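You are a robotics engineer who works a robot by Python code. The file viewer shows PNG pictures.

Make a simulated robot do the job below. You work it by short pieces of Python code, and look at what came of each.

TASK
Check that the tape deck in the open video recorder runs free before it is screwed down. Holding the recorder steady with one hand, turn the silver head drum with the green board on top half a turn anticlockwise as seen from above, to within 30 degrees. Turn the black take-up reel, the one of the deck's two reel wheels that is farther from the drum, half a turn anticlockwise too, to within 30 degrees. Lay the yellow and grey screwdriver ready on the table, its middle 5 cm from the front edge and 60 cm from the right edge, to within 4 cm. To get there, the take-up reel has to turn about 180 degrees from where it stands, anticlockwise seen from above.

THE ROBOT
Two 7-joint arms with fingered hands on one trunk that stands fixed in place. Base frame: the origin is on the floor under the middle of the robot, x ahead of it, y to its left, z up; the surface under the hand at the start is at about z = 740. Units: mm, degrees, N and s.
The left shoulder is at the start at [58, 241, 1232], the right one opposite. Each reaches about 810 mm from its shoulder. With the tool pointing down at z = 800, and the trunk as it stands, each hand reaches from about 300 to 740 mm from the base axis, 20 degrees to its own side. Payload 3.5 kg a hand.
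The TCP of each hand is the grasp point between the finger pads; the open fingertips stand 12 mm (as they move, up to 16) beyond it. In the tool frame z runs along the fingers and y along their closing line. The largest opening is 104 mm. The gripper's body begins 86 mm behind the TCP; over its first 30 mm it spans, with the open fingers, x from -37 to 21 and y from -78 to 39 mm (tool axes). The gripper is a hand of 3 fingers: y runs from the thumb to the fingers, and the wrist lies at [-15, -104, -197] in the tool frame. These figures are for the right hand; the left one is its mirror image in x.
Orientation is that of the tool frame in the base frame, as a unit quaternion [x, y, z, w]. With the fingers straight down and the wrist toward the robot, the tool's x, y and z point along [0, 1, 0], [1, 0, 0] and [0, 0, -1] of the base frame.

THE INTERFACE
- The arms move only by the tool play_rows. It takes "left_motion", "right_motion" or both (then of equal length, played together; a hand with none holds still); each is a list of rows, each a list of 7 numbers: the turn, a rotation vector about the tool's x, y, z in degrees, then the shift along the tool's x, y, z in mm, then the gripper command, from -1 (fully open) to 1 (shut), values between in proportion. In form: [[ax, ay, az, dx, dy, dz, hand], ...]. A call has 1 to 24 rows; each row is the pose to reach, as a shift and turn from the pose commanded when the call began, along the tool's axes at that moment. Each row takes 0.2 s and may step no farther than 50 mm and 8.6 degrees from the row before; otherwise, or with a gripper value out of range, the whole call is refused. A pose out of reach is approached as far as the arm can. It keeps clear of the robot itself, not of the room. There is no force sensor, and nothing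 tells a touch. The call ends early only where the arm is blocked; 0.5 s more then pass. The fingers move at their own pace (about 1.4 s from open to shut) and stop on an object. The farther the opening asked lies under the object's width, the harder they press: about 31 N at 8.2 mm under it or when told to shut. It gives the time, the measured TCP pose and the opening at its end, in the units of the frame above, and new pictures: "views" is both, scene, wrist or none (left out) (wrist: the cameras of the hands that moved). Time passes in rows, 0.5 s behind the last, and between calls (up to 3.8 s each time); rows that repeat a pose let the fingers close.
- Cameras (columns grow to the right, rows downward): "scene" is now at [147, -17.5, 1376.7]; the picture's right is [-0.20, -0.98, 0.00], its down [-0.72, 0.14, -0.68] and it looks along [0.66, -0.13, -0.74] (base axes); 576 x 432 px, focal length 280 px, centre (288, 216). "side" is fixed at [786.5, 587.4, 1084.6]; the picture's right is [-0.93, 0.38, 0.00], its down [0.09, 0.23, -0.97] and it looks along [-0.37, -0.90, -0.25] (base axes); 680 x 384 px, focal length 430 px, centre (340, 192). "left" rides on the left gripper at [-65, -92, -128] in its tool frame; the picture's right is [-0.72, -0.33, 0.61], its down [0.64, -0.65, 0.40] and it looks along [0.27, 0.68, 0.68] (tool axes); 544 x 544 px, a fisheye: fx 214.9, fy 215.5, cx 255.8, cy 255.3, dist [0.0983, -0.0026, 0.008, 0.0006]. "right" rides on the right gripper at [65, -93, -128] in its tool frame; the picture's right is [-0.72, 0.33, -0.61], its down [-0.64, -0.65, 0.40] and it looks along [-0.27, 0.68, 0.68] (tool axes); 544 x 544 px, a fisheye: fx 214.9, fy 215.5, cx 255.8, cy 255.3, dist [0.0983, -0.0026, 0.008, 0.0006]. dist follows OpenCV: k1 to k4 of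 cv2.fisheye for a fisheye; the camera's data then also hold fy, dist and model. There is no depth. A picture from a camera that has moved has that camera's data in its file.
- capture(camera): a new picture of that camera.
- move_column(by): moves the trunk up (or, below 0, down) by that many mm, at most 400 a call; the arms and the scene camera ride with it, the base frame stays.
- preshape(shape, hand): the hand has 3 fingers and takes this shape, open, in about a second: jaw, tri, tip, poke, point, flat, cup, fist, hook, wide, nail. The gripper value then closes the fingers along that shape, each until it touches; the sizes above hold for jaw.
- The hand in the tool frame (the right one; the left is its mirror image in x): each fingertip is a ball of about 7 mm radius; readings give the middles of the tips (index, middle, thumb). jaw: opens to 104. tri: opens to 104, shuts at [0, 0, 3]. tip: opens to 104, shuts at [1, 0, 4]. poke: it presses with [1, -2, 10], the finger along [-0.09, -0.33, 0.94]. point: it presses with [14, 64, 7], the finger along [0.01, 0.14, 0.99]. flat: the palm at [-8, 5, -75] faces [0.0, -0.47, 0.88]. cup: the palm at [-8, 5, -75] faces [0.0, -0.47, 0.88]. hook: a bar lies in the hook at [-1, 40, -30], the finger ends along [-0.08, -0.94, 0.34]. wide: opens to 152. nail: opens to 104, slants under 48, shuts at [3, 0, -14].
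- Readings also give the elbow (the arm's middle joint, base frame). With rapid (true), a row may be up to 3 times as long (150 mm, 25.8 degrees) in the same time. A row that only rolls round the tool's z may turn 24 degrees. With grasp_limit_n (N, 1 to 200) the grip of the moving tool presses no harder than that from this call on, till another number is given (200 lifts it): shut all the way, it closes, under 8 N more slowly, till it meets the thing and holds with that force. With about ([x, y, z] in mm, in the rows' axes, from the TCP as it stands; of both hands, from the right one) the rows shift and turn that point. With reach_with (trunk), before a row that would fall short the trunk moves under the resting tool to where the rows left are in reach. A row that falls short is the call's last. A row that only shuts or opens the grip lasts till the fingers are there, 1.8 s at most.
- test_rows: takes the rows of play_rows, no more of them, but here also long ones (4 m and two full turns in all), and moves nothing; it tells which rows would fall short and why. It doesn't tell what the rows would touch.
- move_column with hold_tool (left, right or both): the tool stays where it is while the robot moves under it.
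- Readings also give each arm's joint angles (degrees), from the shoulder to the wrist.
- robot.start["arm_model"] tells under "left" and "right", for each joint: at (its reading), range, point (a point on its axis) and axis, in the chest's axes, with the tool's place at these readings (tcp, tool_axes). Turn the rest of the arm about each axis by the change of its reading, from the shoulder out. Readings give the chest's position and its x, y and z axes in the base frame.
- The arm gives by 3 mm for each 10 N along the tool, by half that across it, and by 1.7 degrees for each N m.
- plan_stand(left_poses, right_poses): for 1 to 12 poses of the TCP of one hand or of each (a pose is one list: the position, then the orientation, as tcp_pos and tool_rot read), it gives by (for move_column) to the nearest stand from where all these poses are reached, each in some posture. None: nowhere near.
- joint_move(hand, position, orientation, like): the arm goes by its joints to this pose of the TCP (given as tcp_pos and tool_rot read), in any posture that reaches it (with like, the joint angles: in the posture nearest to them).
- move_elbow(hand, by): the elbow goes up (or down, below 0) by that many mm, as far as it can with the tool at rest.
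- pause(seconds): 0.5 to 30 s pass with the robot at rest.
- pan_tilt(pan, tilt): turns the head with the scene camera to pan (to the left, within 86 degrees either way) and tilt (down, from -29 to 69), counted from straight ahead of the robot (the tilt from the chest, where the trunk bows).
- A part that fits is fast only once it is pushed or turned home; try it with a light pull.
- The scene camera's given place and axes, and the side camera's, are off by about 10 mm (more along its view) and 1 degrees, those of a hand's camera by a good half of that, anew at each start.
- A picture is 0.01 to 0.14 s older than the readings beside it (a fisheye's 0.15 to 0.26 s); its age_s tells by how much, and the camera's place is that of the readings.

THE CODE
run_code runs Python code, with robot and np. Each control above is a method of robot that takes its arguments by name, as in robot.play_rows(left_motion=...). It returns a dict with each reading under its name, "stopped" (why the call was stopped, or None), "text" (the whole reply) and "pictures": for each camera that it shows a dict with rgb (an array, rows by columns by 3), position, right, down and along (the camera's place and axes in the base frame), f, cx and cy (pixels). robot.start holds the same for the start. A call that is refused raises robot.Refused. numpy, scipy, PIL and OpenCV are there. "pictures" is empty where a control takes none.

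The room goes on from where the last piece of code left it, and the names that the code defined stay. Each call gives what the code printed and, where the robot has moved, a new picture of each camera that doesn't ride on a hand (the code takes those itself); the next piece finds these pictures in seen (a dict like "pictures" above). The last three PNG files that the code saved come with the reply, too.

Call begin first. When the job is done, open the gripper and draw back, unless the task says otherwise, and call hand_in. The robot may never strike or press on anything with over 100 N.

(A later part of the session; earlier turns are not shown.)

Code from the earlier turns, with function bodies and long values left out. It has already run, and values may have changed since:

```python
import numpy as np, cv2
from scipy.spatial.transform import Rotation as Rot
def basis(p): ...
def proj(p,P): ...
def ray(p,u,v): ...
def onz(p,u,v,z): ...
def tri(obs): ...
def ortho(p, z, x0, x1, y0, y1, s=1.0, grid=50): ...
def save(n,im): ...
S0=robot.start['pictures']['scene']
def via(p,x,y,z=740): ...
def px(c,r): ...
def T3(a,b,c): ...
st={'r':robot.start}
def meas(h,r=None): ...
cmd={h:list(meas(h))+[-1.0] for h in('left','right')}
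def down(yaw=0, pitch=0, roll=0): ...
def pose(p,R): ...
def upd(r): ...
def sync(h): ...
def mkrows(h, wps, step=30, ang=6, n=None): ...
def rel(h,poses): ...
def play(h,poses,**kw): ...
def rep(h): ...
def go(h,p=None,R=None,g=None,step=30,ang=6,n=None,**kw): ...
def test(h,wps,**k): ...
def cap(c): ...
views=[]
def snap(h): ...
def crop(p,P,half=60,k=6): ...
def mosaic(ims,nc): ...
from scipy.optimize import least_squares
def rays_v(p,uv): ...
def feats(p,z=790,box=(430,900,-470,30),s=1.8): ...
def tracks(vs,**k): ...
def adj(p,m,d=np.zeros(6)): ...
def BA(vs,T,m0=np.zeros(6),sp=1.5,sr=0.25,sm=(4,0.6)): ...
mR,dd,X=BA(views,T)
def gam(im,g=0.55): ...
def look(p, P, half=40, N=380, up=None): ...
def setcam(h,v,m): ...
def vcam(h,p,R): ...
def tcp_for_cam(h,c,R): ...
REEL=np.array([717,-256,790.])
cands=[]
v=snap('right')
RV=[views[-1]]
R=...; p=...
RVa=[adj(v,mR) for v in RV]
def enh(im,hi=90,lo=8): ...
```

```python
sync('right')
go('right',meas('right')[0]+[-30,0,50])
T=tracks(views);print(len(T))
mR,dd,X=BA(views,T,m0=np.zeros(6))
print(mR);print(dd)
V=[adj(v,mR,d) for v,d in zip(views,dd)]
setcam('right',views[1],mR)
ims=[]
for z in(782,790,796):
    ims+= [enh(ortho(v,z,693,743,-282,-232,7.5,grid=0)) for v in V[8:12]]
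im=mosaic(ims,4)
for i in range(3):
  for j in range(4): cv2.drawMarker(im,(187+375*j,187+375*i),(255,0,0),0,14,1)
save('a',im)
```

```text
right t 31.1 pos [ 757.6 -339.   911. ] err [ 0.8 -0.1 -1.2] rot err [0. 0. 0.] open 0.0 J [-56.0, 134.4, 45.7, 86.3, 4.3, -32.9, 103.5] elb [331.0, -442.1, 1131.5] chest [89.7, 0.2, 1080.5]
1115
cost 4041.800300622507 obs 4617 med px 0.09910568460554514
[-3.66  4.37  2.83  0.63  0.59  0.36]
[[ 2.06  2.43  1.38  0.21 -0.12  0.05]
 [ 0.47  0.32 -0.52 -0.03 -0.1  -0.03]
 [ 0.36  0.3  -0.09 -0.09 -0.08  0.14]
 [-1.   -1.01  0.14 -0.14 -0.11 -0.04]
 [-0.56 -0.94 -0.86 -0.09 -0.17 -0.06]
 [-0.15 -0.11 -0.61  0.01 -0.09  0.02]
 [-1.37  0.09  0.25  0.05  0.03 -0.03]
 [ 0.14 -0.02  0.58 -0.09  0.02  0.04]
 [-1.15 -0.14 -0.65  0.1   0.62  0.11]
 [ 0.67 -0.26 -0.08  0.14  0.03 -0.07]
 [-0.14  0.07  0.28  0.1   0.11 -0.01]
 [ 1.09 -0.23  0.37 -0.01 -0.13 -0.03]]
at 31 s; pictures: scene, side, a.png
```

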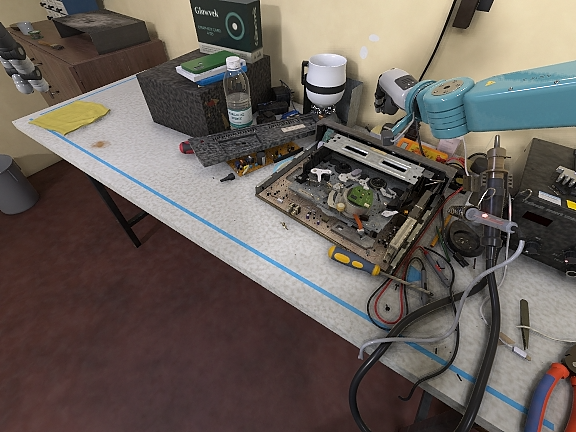

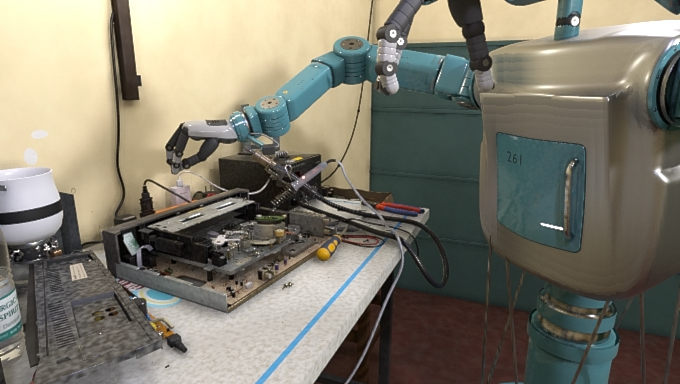

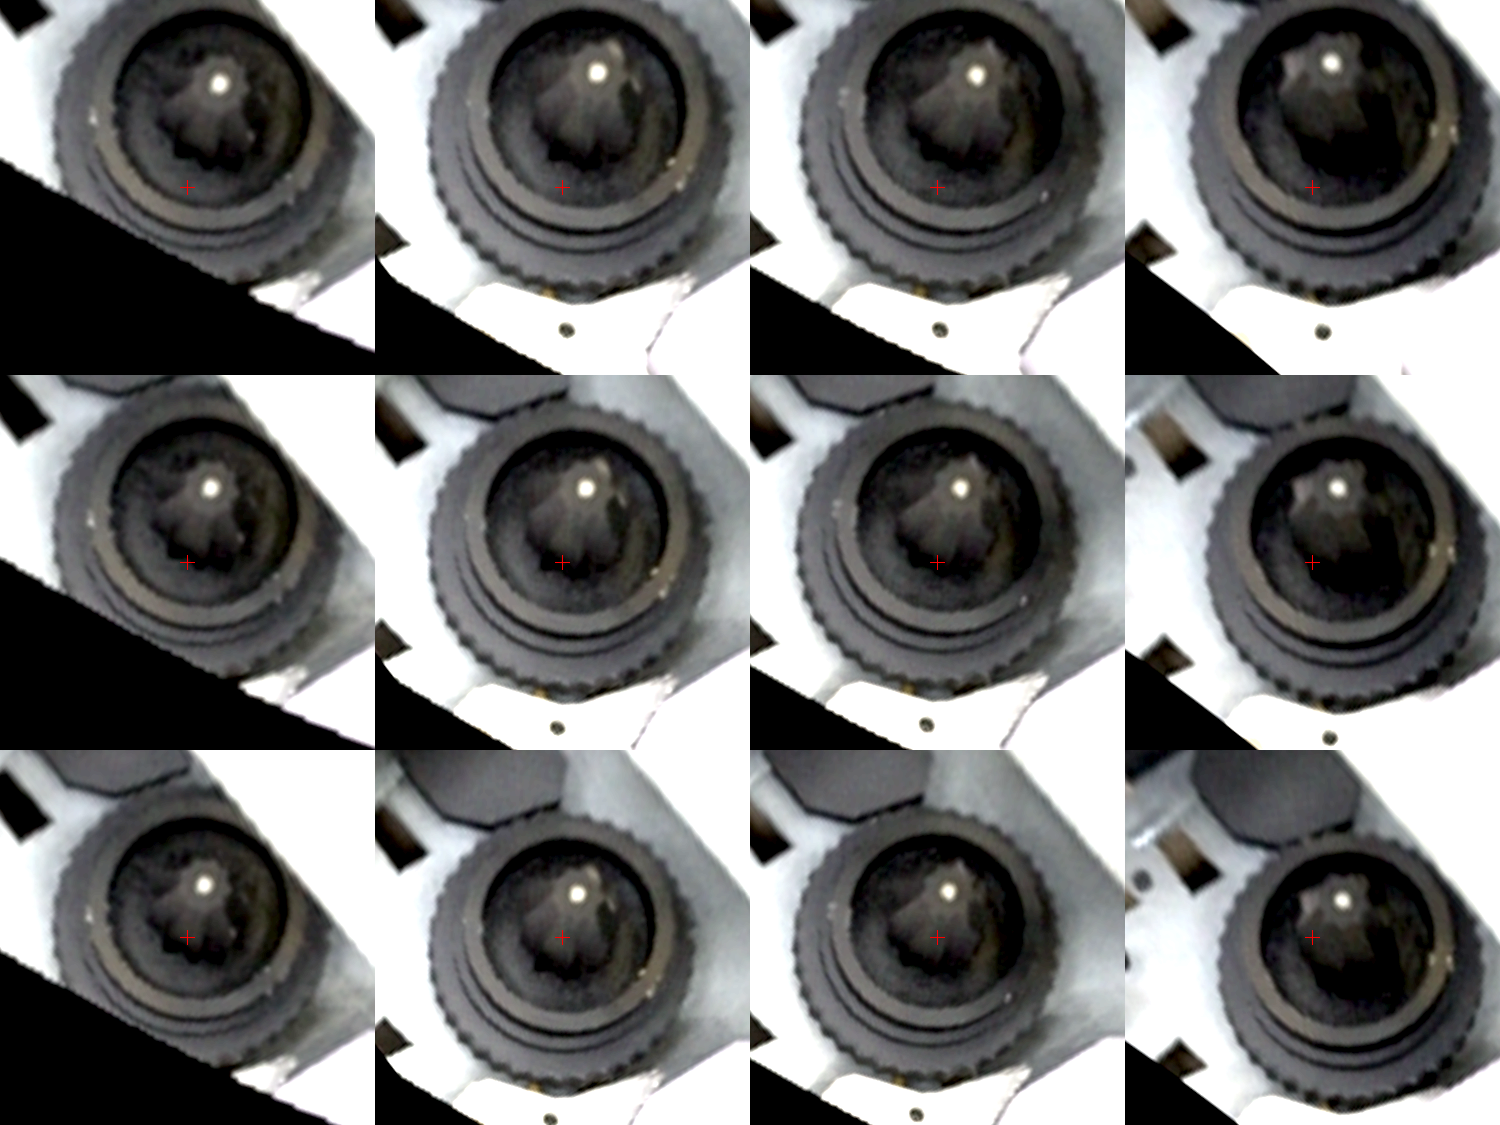

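```python
def o2(i,c,r,z=790): return via(V[8+i],743-(r-375)/7.5,-232-(c-375*i)/7.5,z)
pin,e=tri([o2(0,211,488),o2(1,586,488),o2(2,960,488),o2(3,1338,487)]);print('pin',pin,e)
def circ(c,r,n=100,ax=(0,0,1)):
    ax=np.array(ax,float);ax/=np.linalg.norm(ax);u=np.cross([0,1,0],ax);u/=np.linalg.norm(u);w=np.cross(ax,u)
    t=np.linspace(0,2*np.pi,n);return np.array(c)+r*(np.cos(t)[:,None]*u+np.sin(t)[:,None]*w)
def lookd(p,P,curves,half=40,N=380,up=(1,0,1),f=lambda a:a):
    im=np.ascontiguousarray(f(look(p,P,half,N,up)))
    P=np.asarray(P,float);d=P-p['position'];D=np.linalg.norm(d);d/=D
    r=np.cross(d,np.array(up,float));r/=np.linalg.norm(r);dn=np.cross(d,r)
    for C,col in curves:
        q=np.atleast_2d(C)-p['position'];k=D/(q@d);uv=(np.c_[q@r*k,q@dn*k]+half)/(2*half)*(N-1)
        for a in uv: cv2.circle(im,(int(round(a[0])),int(round(a[1]))),1,col,-1)
    return im
cx,cy=pin[:2]
cv=[(circ([cx,cy,781],19,40),(255,0,0)),(circ([cx,cy,789],15,40),(0,255,0)),(circ([cx,cy,794],6.5,20),(0,255,255))]
save('a',mosaic([lookd(v,[cx,cy,788],cv,26,480,f=enh) for v in (V[8],V[9],V[10],V[11],V[2],V[5])],3))
s=(np.hypot(X[:,0]-590,X[:,1]+247)<30)&(X[:,2]>806);print(X[s])
A=np.c_[X[s,0]-590,X[s,1]+245,np.ones(s.sum())];print(np.linalg.lstsq(A,X[s,2],rcond=None)[0])
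im=ortho(V[1],795,480,850,-400,-30,3)
for P in X:
    u,v=proj(V[1],P);q=onz(V[1],u,v,795);c=(int((-30-q[1])*3),int((850-q[0])*3))
    cv2.circle(im,c,2,(255,0,0),-1);cv2.putText(im,str(int(round(P[2]))),(c[0]+2,c[1]-2),0,0.38,(255,255,0),1)
save('b',im)
```

```text
pin [ 728.32 -260.24  789.45] [0.1, 0.0, 0.1, 0.2]
[[ 605.07 -272.06  814.53]
 [ 605.76 -261.56  815.12]
 [ 607.26 -252.83  816.6 ]
 [ 565.68 -242.81  816.15]
 [ 598.53 -234.07  817.91]
 [ 605.92 -245.7   815.75]
 [ 601.16 -245.29  816.32]
 [ 601.14 -245.35  816.58]
 [ 575.25 -258.11  812.31]
 [ 599.1  -251.06  815.24]
 [ 584.19 -244.11  815.4 ]
 [ 575.39 -255.72  812.28]
 [ 579.09 -257.73  813.63]
 [ 590.82 -263.86  811.88]
 [ 577.94 -260.52  813.04]
 [ 596.75 -268.88  812.12]
 [ 602.77 -242.14  817.11]
 [ 603.74 -248.25  815.3 ]
 [ 579.86 -243.74  816.22]
 [ 577.61 -235.44  816.93]]
[  0.06   0.15 815.88]
at 31 s; pictures: a.png, b.png
```

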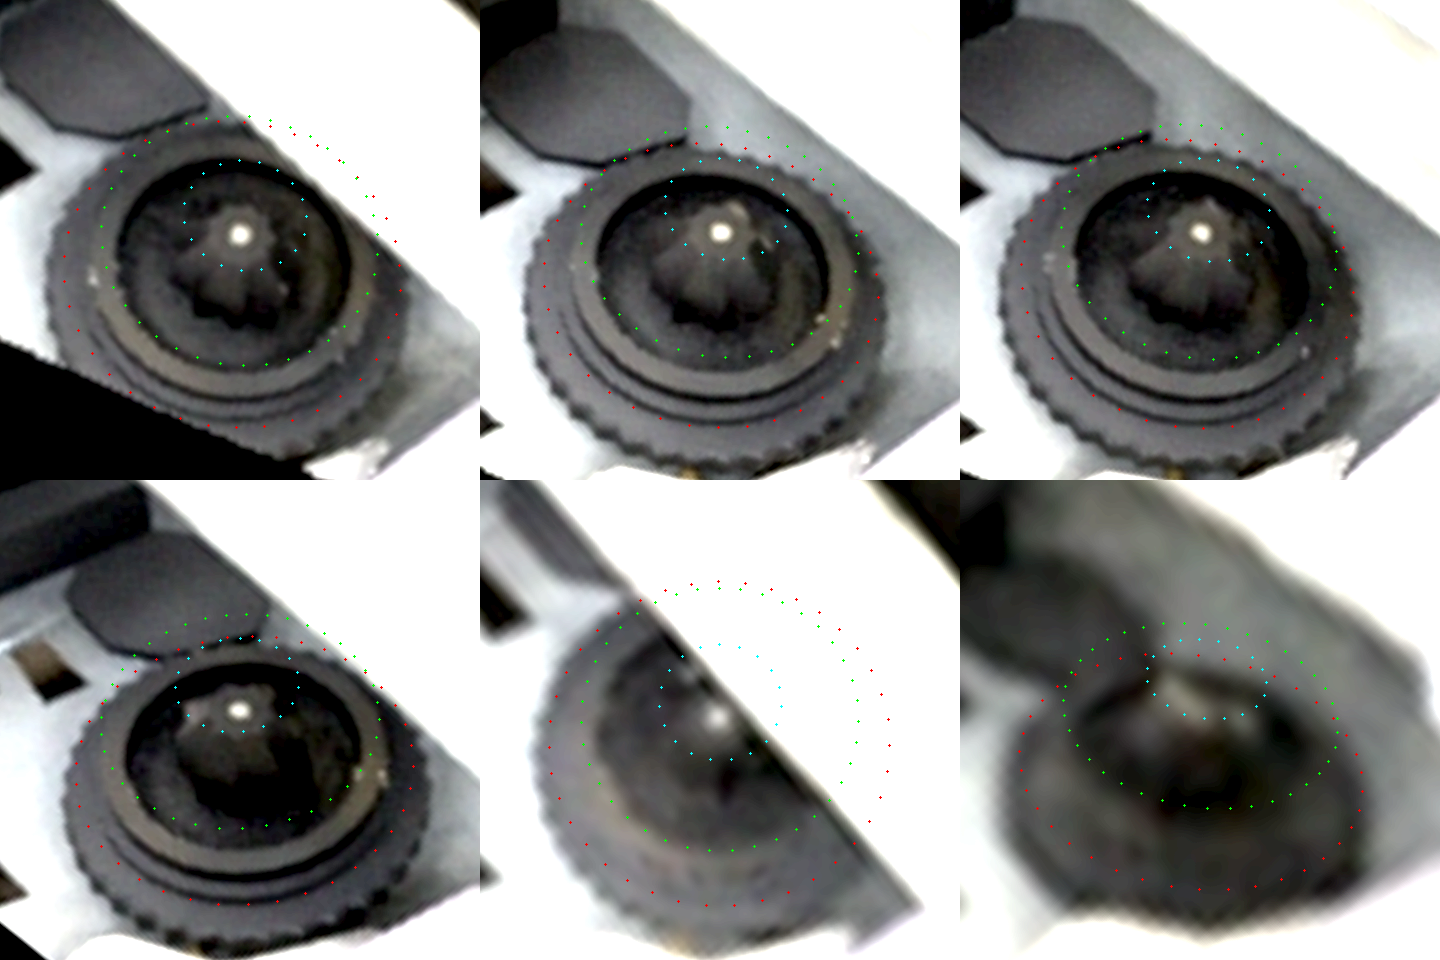

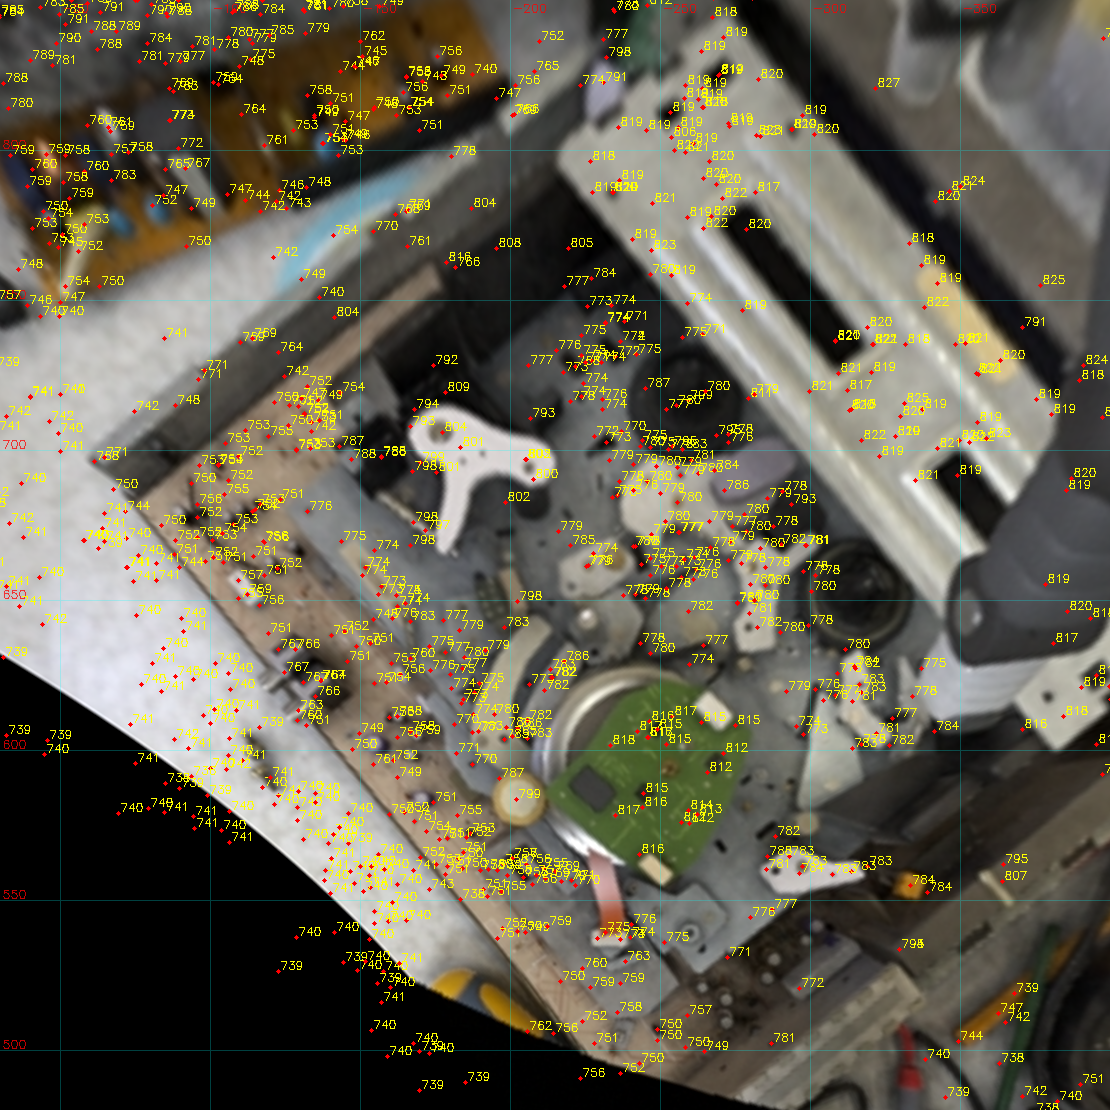

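```python
AM=robot.start['arm_model']
def chest(r=None):
    r=r or st['r'];return np.array(r['chest position']),np.array(r['chest axes']).T
def fk(h,q,ch=None):
    m=AM[h];c,C=ch or chest();R=np.eye(3);t=np.zeros(3);pts=[]
    for i in range(7):
        a=np.array(m['axis'][i]);a/=np.linalg.norm(a);p=np.array(m['point'][i]);pts.append(R@p+t)
        Ri=Rot.from_rotvec(a*np.radians(q[i]-m['at'][i])).as_matrix()
        t=R@(p-Ri@p)+t;R=R@Ri
    return c+C@(R@np.array(m['tcp'])+t),Rot.from_matrix(C@R@np.array(m['tool_axes']).T),c+np.array(pts)@C.T
for h in('left','right'):
    p,R,pts=fk(h,st['r'][h+'_joint angles']);print(p-meas(h)[0],np.degrees((R*meas(h)[1].inv()).magnitude()),pts[3],st['r'][h+'_elbow'])
def ik(h,p,R,q0,ez=None,ch=None,w=0.01):
    rg=np.array(AM[h]['range'])
    def f(q):
        pp,RR,pts=fk(h,q,ch)
        return np.r_[pp-p,3*np.degrees((RR*R.inv()).as_rotvec()),w*(q-q0),0 if ez is None else 0.05*(pts[3,2]-ez)]
    s=least_squares(f,np.clip(q0,rg[:,0]+3,rg[:,1]-3),bounds=(rg[:,0]+2,rg[:,1]-2))
    return s.x,np.linalg.norm(s.fun[:6]),fk(h,s.x,ch)[2]
np.set_printoptions(precision=1)
DR=np.array([590,-243,812.])
for nm,p,R in [('drum0',DR,down(0)),('drum30',DR,down(30)),('drum60',DR,down(60)),('drum90',DR,down(90)),('reel40',[720,-250,790],down(40,0,-25)),('reel70',[720,-250,790],down(70,0,-25)),('reel0',[720,-250,790],down(0,-20,-20)),('reel-30',[720,-250,790],down(-30,-30,0)),('view',*cands[0])]:
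    for q0 in([100,45,-90,90,80,-50,50],[-50,135,55,90,70,-50,50]):
        q,e,pts=ik('right',np.array(p),R,np.array(q0,float),ez=1100);print(nm,q,round(e,1),'elb',pts[3],'wr',pts[5], 'z',R.apply([0,0,1]).round(2))
```

```text
[-0.78  0.54 -1.  ] 0.1089788801497925 [ 353.94  418.05 1095.  ] [352.9, 420.0, 1096.4]
[-0.33  0.39 -1.16] 0.1970054762853967 [ 328.48 -441.41 1132.31] [331.0, -442.1, 1131.5]
drum0 [ 114.4   51.7 -115.8  109.4   52.3  -54.9   74. ] 0.0 elb [ 315.2 -461.1 1099.3] wr [ 485.6 -258.1 1009.3] z [ 0.  0. -1.]
drum0 [-64.  128.8  62.1 109.3  52.6 -54.   74.9] 0.0 elb [ 316.2 -459.6 1104.3] wr [ 485.6 -258.1 1009.3] z [ 0.  0. -1.]
drum30 [ 115.4   55.4 -117.4  102.2   77.   -35.8   24.6] 0.0 elb [ 300.4 -474.1 1099.3] wr [ 507.1 -308.3 1009.3] z [ 0.  0. -1.]
drum30 [-64.  124.8  61.8 102.2  77.2 -35.4  24.8] 0.0 elb [ 300.8 -473.6 1101. ] wr [ 507.1 -308.3 1009.3] z [ 0.  0. -1.]
drum60 [ 114.2   51.9 -117.4   87.9  122.3  -39.6  -41.8] 0.0 elb [ 314.5 -461.9 1097.8] wr [ 550.8 -341.  1009.2] z [ 0.  0. -1.]
drum60 [-64.  128.7  59.8  87.8 124.5 -38.4 -43. ] 0.0 elb [ 315.7 -460.2 1103.2] wr [ 550.8 -341.  1009.2] z [ 0.  0. -1.]
drum90 [ 112.8   41.8 -119.8   68.6  145.   -60.8  -84.6] 0.0 elb [ 350.1 -422.7 1096.6] wr [ 605.  -347.4 1009.3] z [ 0.  0. -1.]
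drum90 [-64.  139.8  53.6  68.6 150.8 -59.2 -87.6] 0.0 elb [ 352.8 -417.4 1108.1] wr [ 605.  -347.4 1009.3] z [ 0.  0. -1.]
reel40 [ 113.2   32.7 -126.9   74.4   67.9  -26.2   16.9] 0.0 elb [ 374.9 -383.7 1099.2] wr [ 595.2 -263.8  975.2] z [ 0.3 -0.3 -0.9]
reel40 [-64.  145.   49.6  79.   62.3 -22.9  23.6] 13.0 elb [ 367.2 -395.4 1109.4] wr [ 581.9 -275.   976.3] z [ 0.3 -0.3 -0.9]
reel70 [ 112.    33.5 -129.7   62.3  148.9  -24.8  -84.7] 0.0 elb [ 372.9 -388.4 1092.4] wr [ 618.7 -324.3  975.1] z [ 0.4 -0.1 -0.9]
reel70 [-64.  145.   44.9  68.7 -26.   18.9  92.5] 11.7 elb [ 366.6 -396.7 1107.5] wr [ 603.3 -326.2  976. ] z [ 0.4 -0.1 -0.9]
reel0 [ 113.1   25.2 -133.7   83.3   29.1  -55.8   96.1] 0.0 elb [ 390.7 -349.7 1098.7] wr [ 556.7 -196.7  933.4] z [ 0.3 -0.3 -0.9]
reel0 [-64.  145.   47.6  91.5  23.8 -49.3  95.4] 33.9 elb [ 366.9 -395.9 1108.6] wr [ 537.7 -239.3  951.7] z [ 0.3 -0.3 -0.9]
reel-30 [ 113.2   17.4 -140.5   82.    32.   -68.6  131.1] 0.0 elb [ 402.3 -313.2 1098.3] wr [ 548.8 -168.6  908.7] z [ 0.4 -0.2 -0.9]
reel-30 [-64.  145.   46.6  94.9  22.  -60.  125. ] 50.4 elb [ 366.8 -396.2 1108.2] wr [ 523.5 -232.5  944. ] z [ 0.4 -0.2 -0.9]
view [ 113.5   34.4 -132.1   73.4    8.9  -41.5  107.3] 0.0 elb [ 369.8 -393.  1098. ] wr [ 591.6 -295.2  958.2] z [ 0.6 -0.3 -0.8]
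view [-64.  145.   44.7  75.3   8.3 -40.1 110. ] 7.3 elb [ 366.6 -396.7 1107.5] wr [ 586.6 -302.2  962.7] z [ 0.6 -0.3 -0.8]
at 31 s; pictures: none, as the robot has not moved
```

```python
for yaw,pit,rol in [(38,0,-35),(38,0,-20),(38,0,-45),(38,-15,-35),(38,15,-35),(-52,-30,0)]:
    R=down(yaw,pit,rol);p=np.array([712,-80,765.])
    for ez in(1000,1100):
        q,e,pts=ik('left',p,R,np.array([90,20,-60,70,0,-50,0.]),ez=ez);print(yaw,pit,rol,q,round(e,1),'elb',pts[3],'wr',pts[5],'cam',p+R.apply([-65,-92,-128]))
pF=np.array([470,-300,1080.]);RF=down(0,-20,0)
qa,e,pts=ik('right',pF,RF,np.array([-40,120,45,110,50,-50,70.]),ez=1170);print(qa,e,pts[3])
qb,e,pts=ik('right',pF,RF,np.array([120,60,-110,110,50,-50,70.]),ez=1170);print(qb,e,pts[3])
for t in np.linspace(0,1,9):
    p,R,pts=fk('right',qa+(qb-qa)*t);print(p,pts[3],pts[5])
save('a',mosaic([gam(ortho(V[i],771,640,820,-200,-20,3.2,grid=10),0.8) for i in(0,1,3,4)],2))
```

```text
38 0 -35 [  90.1   -8.  -101.1   49.6   33.4  -57.4  132.4] 0.0 elb [393.3 170.8 997.1] wr [552.4 -45.3 918. ] cam [ 627.1 -120.7  907.1]
38 0 -35 [ 107.7  -19.2 -145.    49.7   68.4  -40.1  150.8] 0.1 elb [ 389.4  126.1 1067.8] wr [552.4 -45.2 918.1] cam [ 627.1 -120.7  907.1]
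38 0 -20 [ 88.5 -21.  -89.2  25.2  37.2 -62.  105.9] 3.9 elb [ 370.1  105.8 1001.7] wr [575.7 -75.3 944.5] cam [ 650.2 -150.3  907.5]
38 0 -20 [ 91.2 -21.  -99.6  25.5  47.4 -60.4 108.2] 4.0 elb [ 372.2  106.1 1008.7] wr [575.7 -75.  944.7] cam [ 650.2 -150.3  907.5]
38 0 -45 [  90.9   -3.7 -107.9   57.6   24.9  -52.8  151. ] 0.0 elb [397.9 193.8 996.9] wr [537.2 -25.9 893.9] cam [ 612.1 -101.5  901.5]
38 0 -45 [ 104.4  -12.2 -136.8   57.6   42.3  -43.2  170. ] 0.3 elb [ 399.7  157.6 1054.3] wr [537.4 -26.  894.2] cam [ 612.1 -101.5  901.5]
38 -15 -35 [  90.8  -12.4 -113.    49.6   23.6  -62.9  142.7] 0.0 elb [387.2 150.  996.6] wr [524.  -67.5 885.8] cam [ 600.6 -141.5  878.5]
38 -15 -35 [ 102.6  -21.  -142.2   49.8   48.   -53.8  157.4] 0.3 elb [ 383.5  116.1 1044.1] wr [524.  -67.2 886. ] cam [ 600.6 -141.5  878.5]
38 15 -35 [ 89.2  -6.7 -91.7  43.5  48.7 -53.1 118.5] 0.0 elb [394.7 176.9 997. ] wr [586.4 -18.8 939.8] cam [658.5 -96.2 926.1]
38 15 -35 [ 107.9  -16.6 -145.    43.7   98.   -31.5  128.1] 0.1 elb [ 394.3  138.8 1069. ] wr [586.3 -18.7 939.8] cam [658.5 -96.2 926.1]
-52 -30 0 [ 87.    4.3 -99.5  44.9 152.2  -9.  -70.6] 0.1 elb [396.6 235.1 980.3] wr [607.4  78.2 883.8] cam [572.3  -6.8 829.9]
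-52 -30 0 [  88.3    4.1 -102.8   45.   162.    -8.5  -77.4] 0.6 elb [398.2 234.2 985.4] wr [607.3  77.9 884.4] cam [572.3  -6.8 829.9]
[ 14.6 105.   33.3 138.6  76.7 -67.9  62. ] 0.011240891125612787 [ 132.8 -527.6 1168.8]
[ 168.    80.2 -117.   138.6   75.1  -75.8   60. ] 0.1546127080173591 [ 154.9 -533.1 1138.6]
[ 470. -300. 1080.] [ 132.8 -527.6 1168.8] [ 304.4 -315.1 1229.7]
[ 464.4 -327.6 1079.5] [ 112.4 -534.  1150. ] [ 296.4 -337.7 1227. ]
[ 461.  -340.5 1075.3] [ 104.2 -538.7 1127.8] [ 292.  -353.6 1221.2]
[ 461.3 -339.5 1070.3] [ 107.5 -541.6 1107.9] [ 292.2 -360.7 1215.2]
[ 464.1 -328.6 1067.1] [ 119.5 -542.5 1095.2] [ 296.  -359.1 1211.5]
[ 467.6 -313.1 1067. ] [ 135.3 -541.7 1092.6] [ 301.2 -350.3 1211.7]
[ 470.1 -299.6 1069.4] [ 149.6 -539.5 1100.6] [ 305.2 -337.4 1215.7]
[ 471.1 -293.8 1073.7] [ 157.4 -536.5 1117.2] [ 306.6 -324.3 1222.2]
[ 470.  -299.9 1080. ] [ 154.9 -533.1 1138.6] [ 304.5 -314.9 1229.8]
at 31 s; pictures: a.png
```

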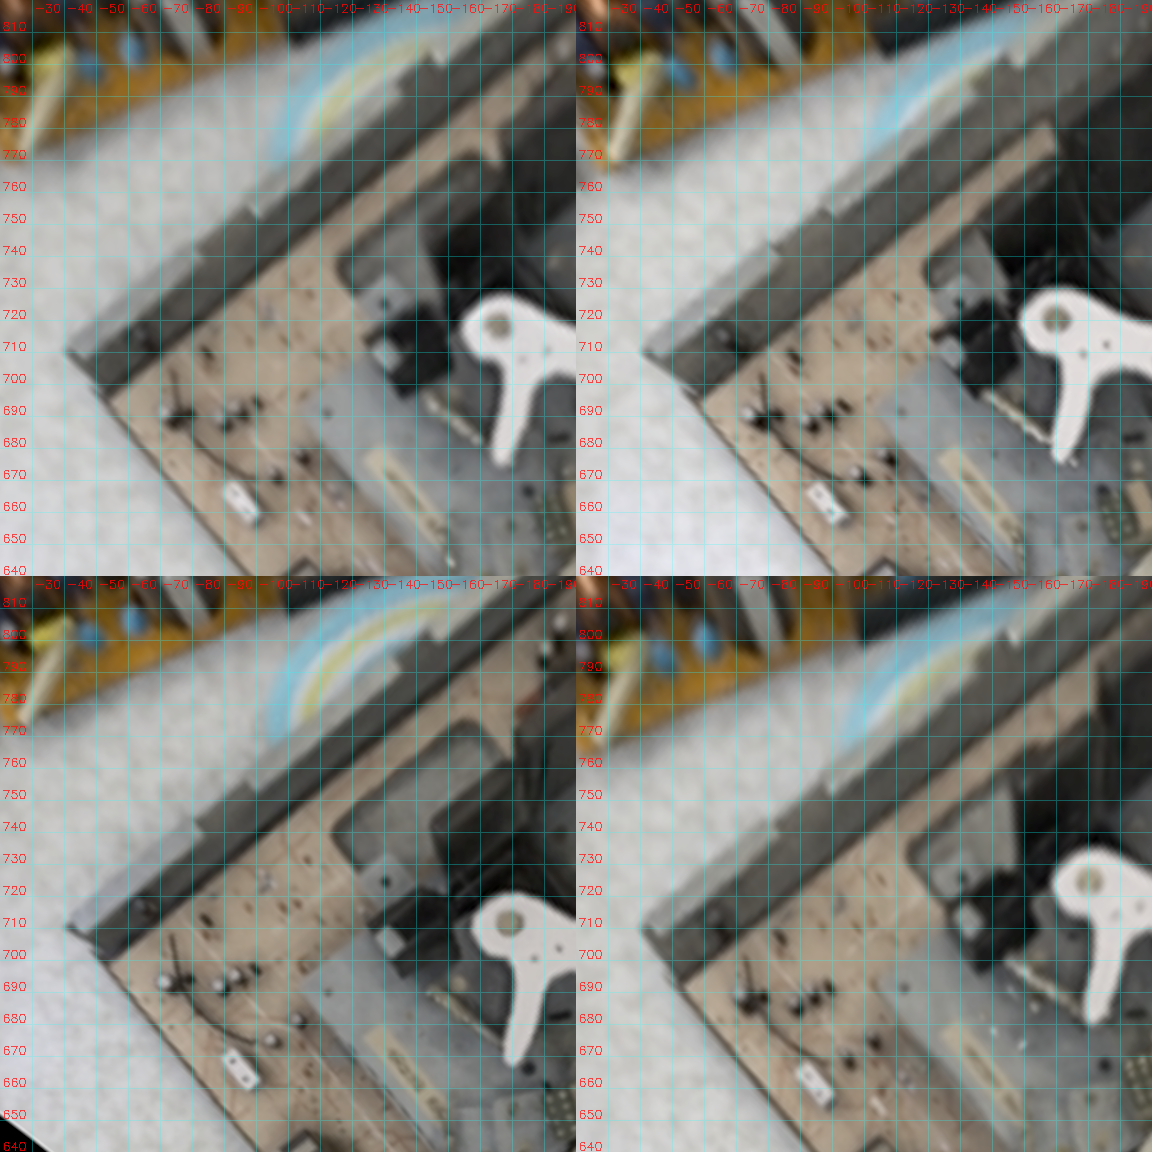

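```python
go('right',[680,-300,980],down(0,-25,0))
go('right',[520,-260,1040],down(0,-10,0))
qa=np.array(st['r']['right_joint angles'])
pF=np.array([540,-240,1000.]);RF=down(0,0,0)
qb,e,pts=ik('right',pF,RF,np.array([130,60,-110,120,60,-60,70.]),ez=1140);print(qb,e,pts[3])
for t in np.linspace(0,1,9):
    p,R,pts=fk('right',qa+(qb-qa)*t);print(p,pts[3],pts[5])
```

```text
right t 32.5 pos [ 680.9 -300.4  978.6] err [ 0.9 -0.4 -1.4] rot err [-0.1  0.3  0.3] open 0.0 J [-27.5, 135.0, 30.5, 104.2, 41.6, -31.3, 93.1] elb [277.3, -446.0, 1221.1] chest [90.9, 0.4, 1078.8]
right t 34.2 pos [ 519.  -260.7 1040.7] err [-1.  -0.7  0.7] rot err [ 0.   0.1 -0.1] open 0.0 J [3.8, 133.0, 25.2, 127.4, 84.3, -45.8, 70.0] elb [172.8, -454.7, 1282.1] chest [89.7, 0.0, 1080.5]
[125.2  58.1 -90.4 118.   75.7 -81.6  60.9] 0.0021725558354223863 [ 281.  -481.4 1140.6]
[ 518.6 -261.  1040.4] [ 174.4 -452.7 1281.7] [ 381.8 -276.5 1216.8]
[ 511.2 -346.8 1058.8] [ 123.7 -488.6 1248.8] [ 363.5 -346.  1226.9]
[ 497.9 -399.2 1050. ] [  94.9 -516.2 1200.4] [ 348.2 -398.4 1216.3]
[ 493.4 -414.1 1025.1] [  92.1 -534.3 1147.8] [ 346.6 -427.3 1193.4]
[ 501.1 -395.4  999.3] [ 114.1 -542.2 1103. ] [ 361.3 -429.7 1170.5]
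[ 515.  -353.9  983.2] [ 154.6 -540.1 1076.2] [ 386.7 -407.1 1158.5]
[ 527.5 -304.5  979.3] [ 203.4 -528.4 1073.6] [ 412.7 -364.8 1161.5]
[ 535.2 -262.4  985.2] [ 249.1 -508.4 1096.3] [ 430.2 -310.8 1176.8]
[ 540. -240. 1000.] [ 281.  -481.4 1140.6] [ 435.6 -255.1 1197.3]
at 34 s; pictures: scene, side
```

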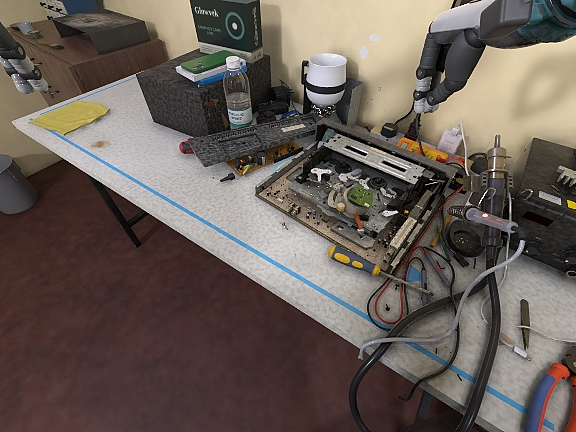

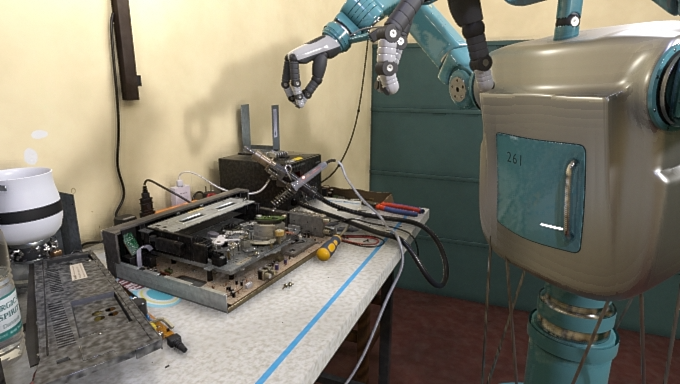

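```python
go('right',[520,-180,1070],down(0,-10,0))
qa=np.array(st['r']['right_joint angles'])
pF=np.array([560,-180,1060.]);RF=down(0,-15,0)
qb,e,pts=ik('right',pF,RF,np.array([130,60,-110,120,60,-60,70.]),ez=1150);print(qb,e,pts[3])
ok=True
for t in np.linspace(0,1,9):
    p,R,pts=fk('right',qa+(qb-qa)*t);print(p,pts[3],pts[5]);ok&=p[2]>1015
if ok:
    r=upd(robot.joint_move(hand='right',position=list(pF),orientation=list(RF.as_quat()),like=list(map(float,qb))))
    print(r['stopped']);cmd['right'][:2]=[pF,RF];rep('right')
```

```text
right t 35.2 pos [ 520.  -181.7 1070.7] err [ 0.  -1.7  0.7] rot err [-0.1  0.3 -0.1] open 0.0 J [-9.2, 138.8, 49.1, 123.3, 87.5, -59.1, 77.6] elb [223.3, -422.5, 1288.6] chest [89.8, -0.2, 1080.0]
[123.5  48.8 -81.2 120.9  63.2 -86.9  71.1] 0.0027268965397703147 [ 315.7 -449.1 1150.8]
[ 519.5 -182.  1070.9] [ 223.3 -423.1 1288.3] [ 383.  -196.9 1247.6]
[ 522.8 -301.6 1108.3] [ 157.4 -470.4 1266.7] [ 368.8 -287.  1269.9]
[ 506.2 -387.4 1109.4] [ 113.1 -507.5 1218.6] [ 348.1 -362.9 1265.7]
[ 497.2 -425.7 1082.1] [ 100.5 -532.  1158.1] [ 339.3 -411.2 1239.9]
[ 507.1 -415.3 1048.8] [ 121.3 -542.2 1102.6] [ 351.3 -423.6 1209.1]
[ 529.  -366.2 1028.7] [ 168.3 -537.8 1068.1] [ 378.3 -399.3 1190.7]
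[ 548.8 -297.  1027.6] [ 227.3 -519.5 1064.8] [ 404.7 -344.5 1192. ]
[ 558.3 -228.7 1040.1] [ 281.5 -489.1 1094.5] [ 416.  -271.3 1207.5]
[ 560. -180. 1060.] [ 315.7 -449.1 1150.8] [ 408.1 -195.1 1223.5]
None
right t 40.0 pos [ 559.1 -179.8 1060.4] err [-0.9  0.2  0.4] rot err [-0.1 -0.2 -0.2] open 0.0 J [125.5, 49.0, -83.3, 120.9, 63.9, -86.1, 71.7] elb [314.3, -451.6, 1154.6] chest [91.2, 1.3, 1079.0]
at 40 s; pictures: scene, side
```

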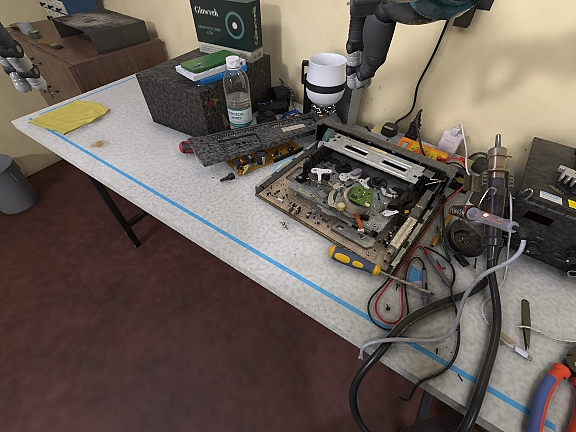

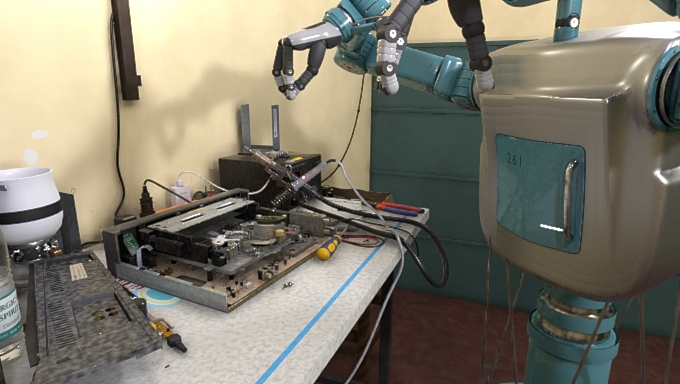

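```python
DV=[]
for yaw,pit,rol,c in [(0,-35,-10,[490,-215,895]),(30,-35,-10,[500,-280,895]),(0,-20,-10,[560,-235,935]),(-30,-35,-10,[530,-160,895])]:
    R=down(yaw,pit,rol);p=tcp_for_cam('right',c,R);uv=proj(vcam('right',p,R),DR)
    q,e,pts=ik('right',p,R,np.array(st['r']['right_joint angles']),ez=1100)
    print(p,uv,np.hypot(*(uv-255)),q,e,pts[3],pts[5])
    DV.append((p,R))
go('right',DV[0][0]+[0,0,60],DV[0][1])
```

```text
[ 626.5 -296.6  854.6] [147.7 312.5] 121.71066185943127 [ 118.1   56.2 -131.7  119.9   -2.2  -65.8  107.1] 0.007649135120708702 [ 295.5 -478.  1099. ] [ 428.1 -277.2  956.1]
[ 659.  -282.4  854.6] [124.9 299.1] 137.32099706753402 [ 119.3   61.5 -132.7  103.3  -34.9  -20.5  123.8] 0.028676569384254568 [ 272.9 -494.  1096.8] [ 477.4 -364.8  956.1]
[ 681.4 -316.6  860.7] [ 60.5 365.4] 223.68497808628314 [ 115.4   53.2 -117.   100.8   29.8  -50.7   77.9] 0.003992001067146429 [ 310.8 -465.2 1099.3] [ 516.  -297.2 1010. ]
[ 607.5 -298.9  854.6] [163.6 334.3] 121.06057796408491 [ 114.2   38.3 -126.1  115.3   21.7 -101.1  118.4] 0.004790930248802733 [ 360.9 -407.9 1099.4] [ 445.3 -182.9  956.1]
right t 41.8 pos [ 624.9 -296.6  913.7] err [-1.6 -0.  -0.9] rot err [0.2 0.  0.1] open 0.0 J [103.0, 64.6, -100.2, 124.0, 8.0, -66.7, 84.3] elb [263.2, -499.3, 1064.9] chest [91.3, -0.6, 1077.4]
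at 42 s; pictures: scene, side
```

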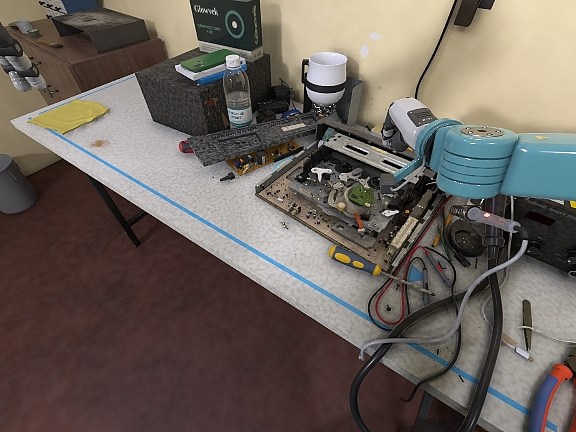

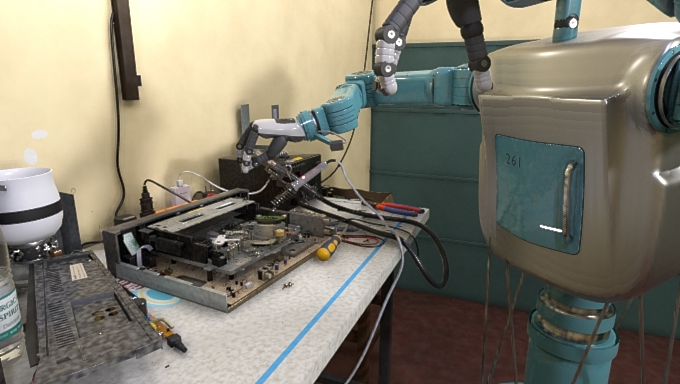

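```python
S1=seen['scene'];D1=seen['side']
save('a',cv2.resize(V[5]['rgb'],None,fx=2,fy=2,interpolation=cv2.INTER_CUBIC))
save('b',cv2.resize(V[0]['rgb'],None,fx=2,fy=2,interpolation=cv2.INTER_CUBIC))
save('c',cv2.resize(D1['rgb'][80:300,200:460],None,fx=4,fy=4,interpolation=cv2.INTER_CUBIC))
```

```text
at 42 s; pictures: a.png, b.png, c.png
```

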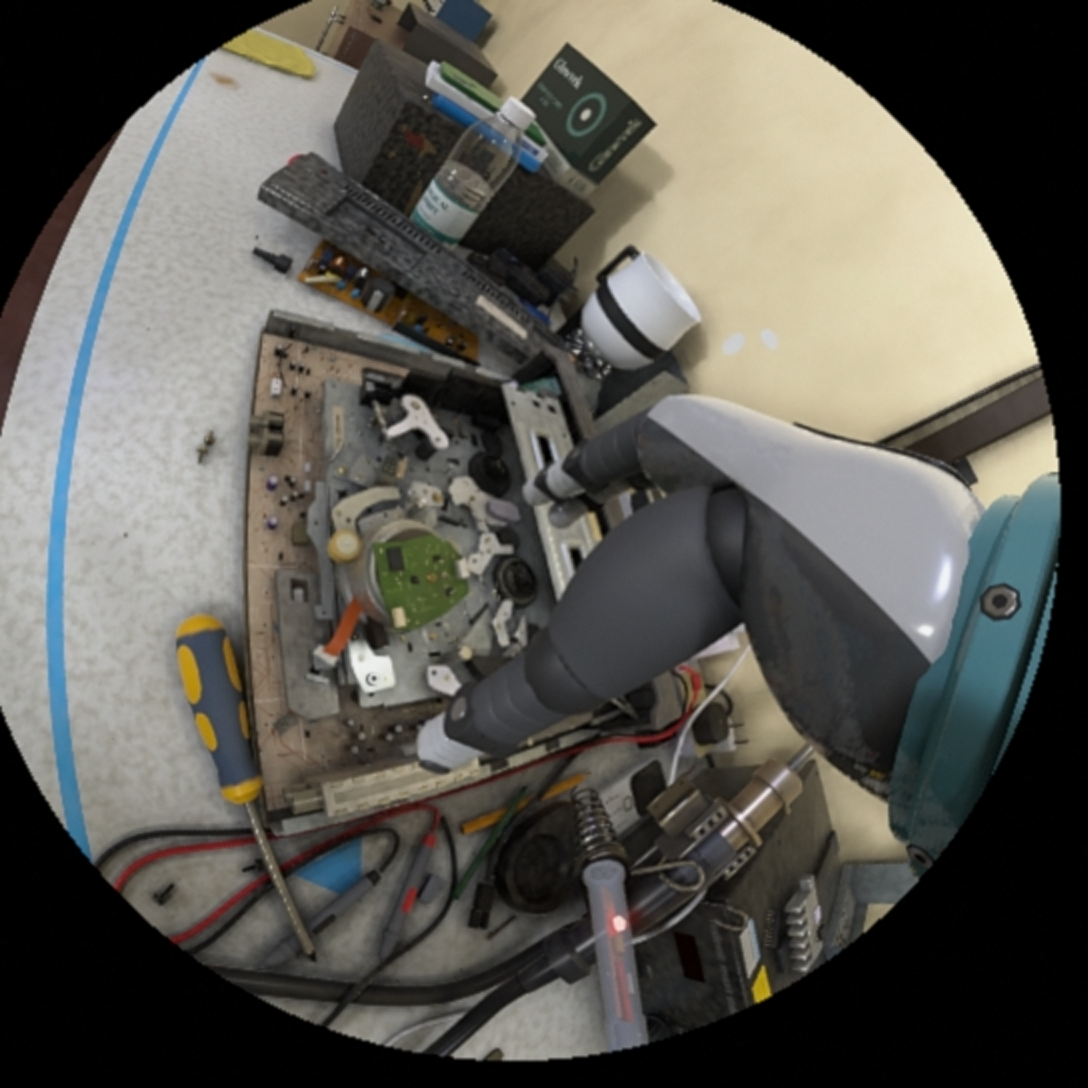

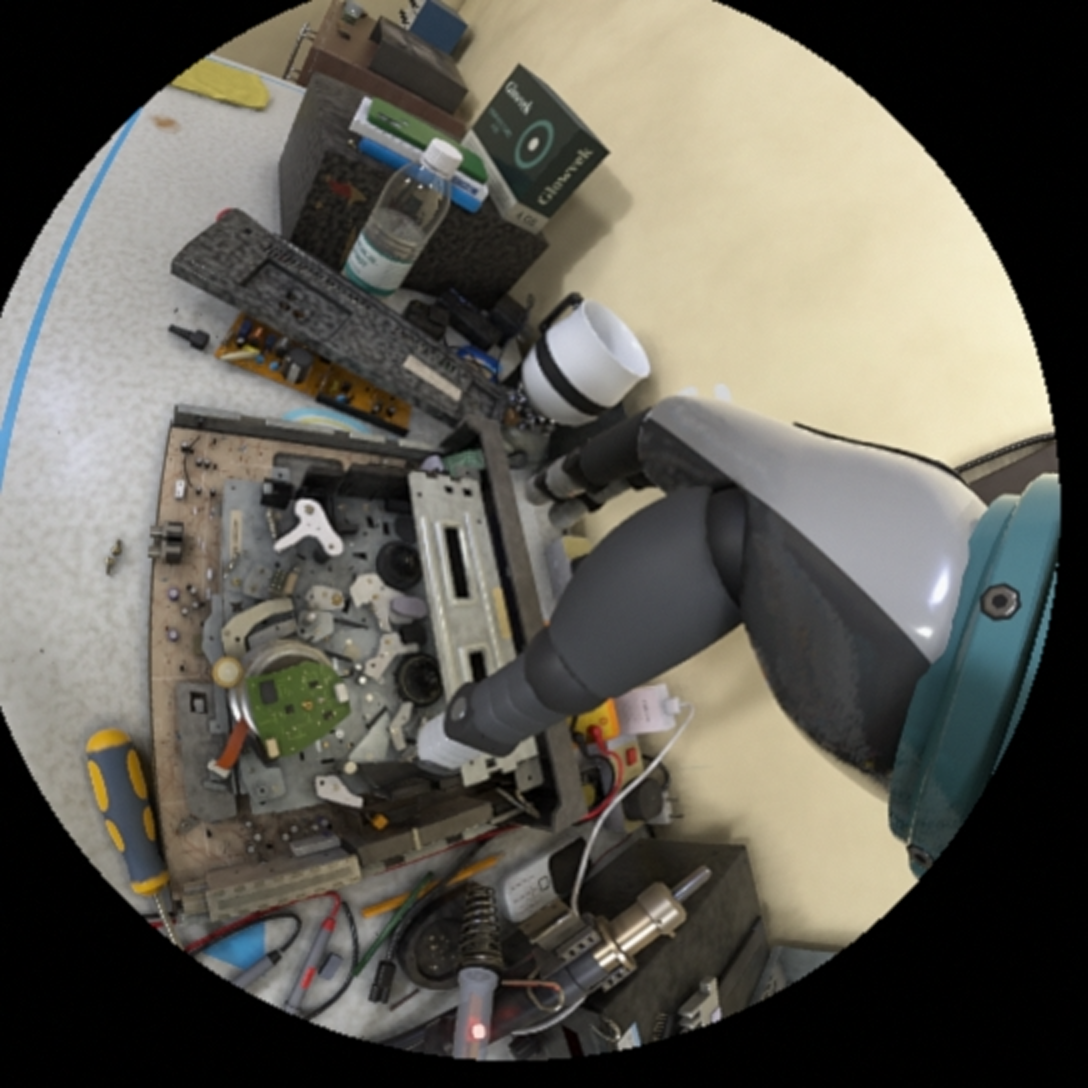

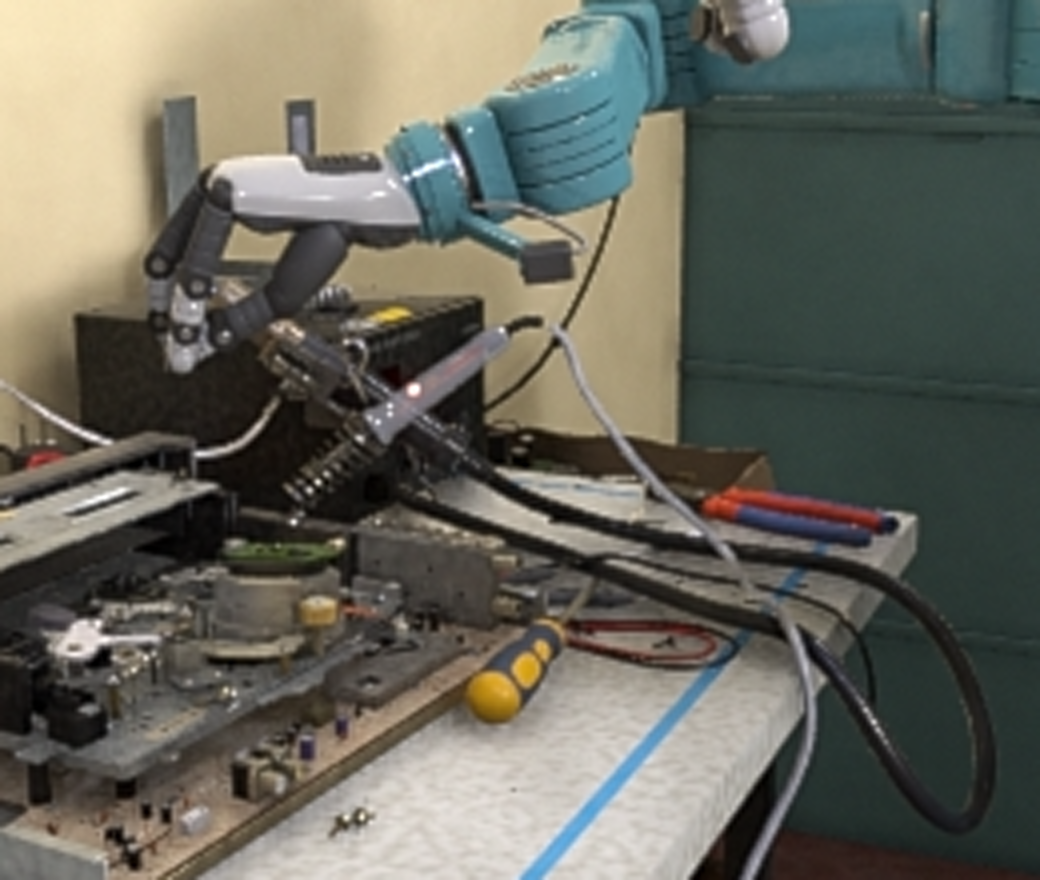

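```python
tipg,e=tri([(V[5],405,375),(V[0],353,437)]);print(tipg,e)
led,e=tri([(V[5],309.5,461.5),(V[0],239,515.5)]);print(led,e)
cab,e=tri([(S0,450,259),(D1,200+540/4,80+320/4)]);print(cab,e)
led2,e=tri([(S0,431,240.5),(D1,200+414/4,80+389/4)]);print(led2,e)
OBS=np.array([tipg,tipg+[-20,10,-20],led+[0,0,10],cab+(led-led2),(cab+(led-led2)+led)/2+[0,0,12]])
def segd(a,b,P):
    t=np.clip((P-a)@(b-a)/((b-a)@(b-a)),0,1);return np.linalg.norm(P-(a+t[:,None]*(b-a)),axis=1)
def clr(q=None):
    p,R,pts=fk('right',st['r']['right_joint angles'] if q is None else q)
    return min(segd(pts[3],pts[5],OBS).min(),segd(pts[5],p,OBS).min())
print(clr())
r=upd(robot.move_elbow(hand='right',by=60));rep('right');print(clr())
for p,R in DV:
    for ez in(1050,1100,1130):
        q,e,pts=ik('right',p,R,np.array(st['r']['right_joint angles']),ez=ez);print(ez,round(clr(q)),end='; ')
    print()
```

```text
[ 587.6 -504.5  917.6] [0.4, 0.4]
[ 464.  -416.1  853.3] [0.0, 0.0]
[ 396.7 -402.8  897.9] [0.0, 0.0]
[ 473.7 -422.7  856. ] [0.0, 0.0]
143.0311995766301
right t 43.1 pos [ 625.  -296.5  913.2] err [-1.5  0.1 -1.4] rot err [0.2 0.1 0.1] open 0.0 J [126.3, 59.2, -128.9, 123.6, 7.8, -64.7, 98.9] elb [280.2, -490.0, 1123.3] chest [90.3, -0.7, 1078.9]
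159.55193190628773
1050 104; 1100 119; 1130 127; 
1050 88; 1100 94; 1130 96; 
1050 138; 1100 161; 1130 173; 
1050 134; 1100 167; 1130 179;
at 43 s; pictures: scene, side
```

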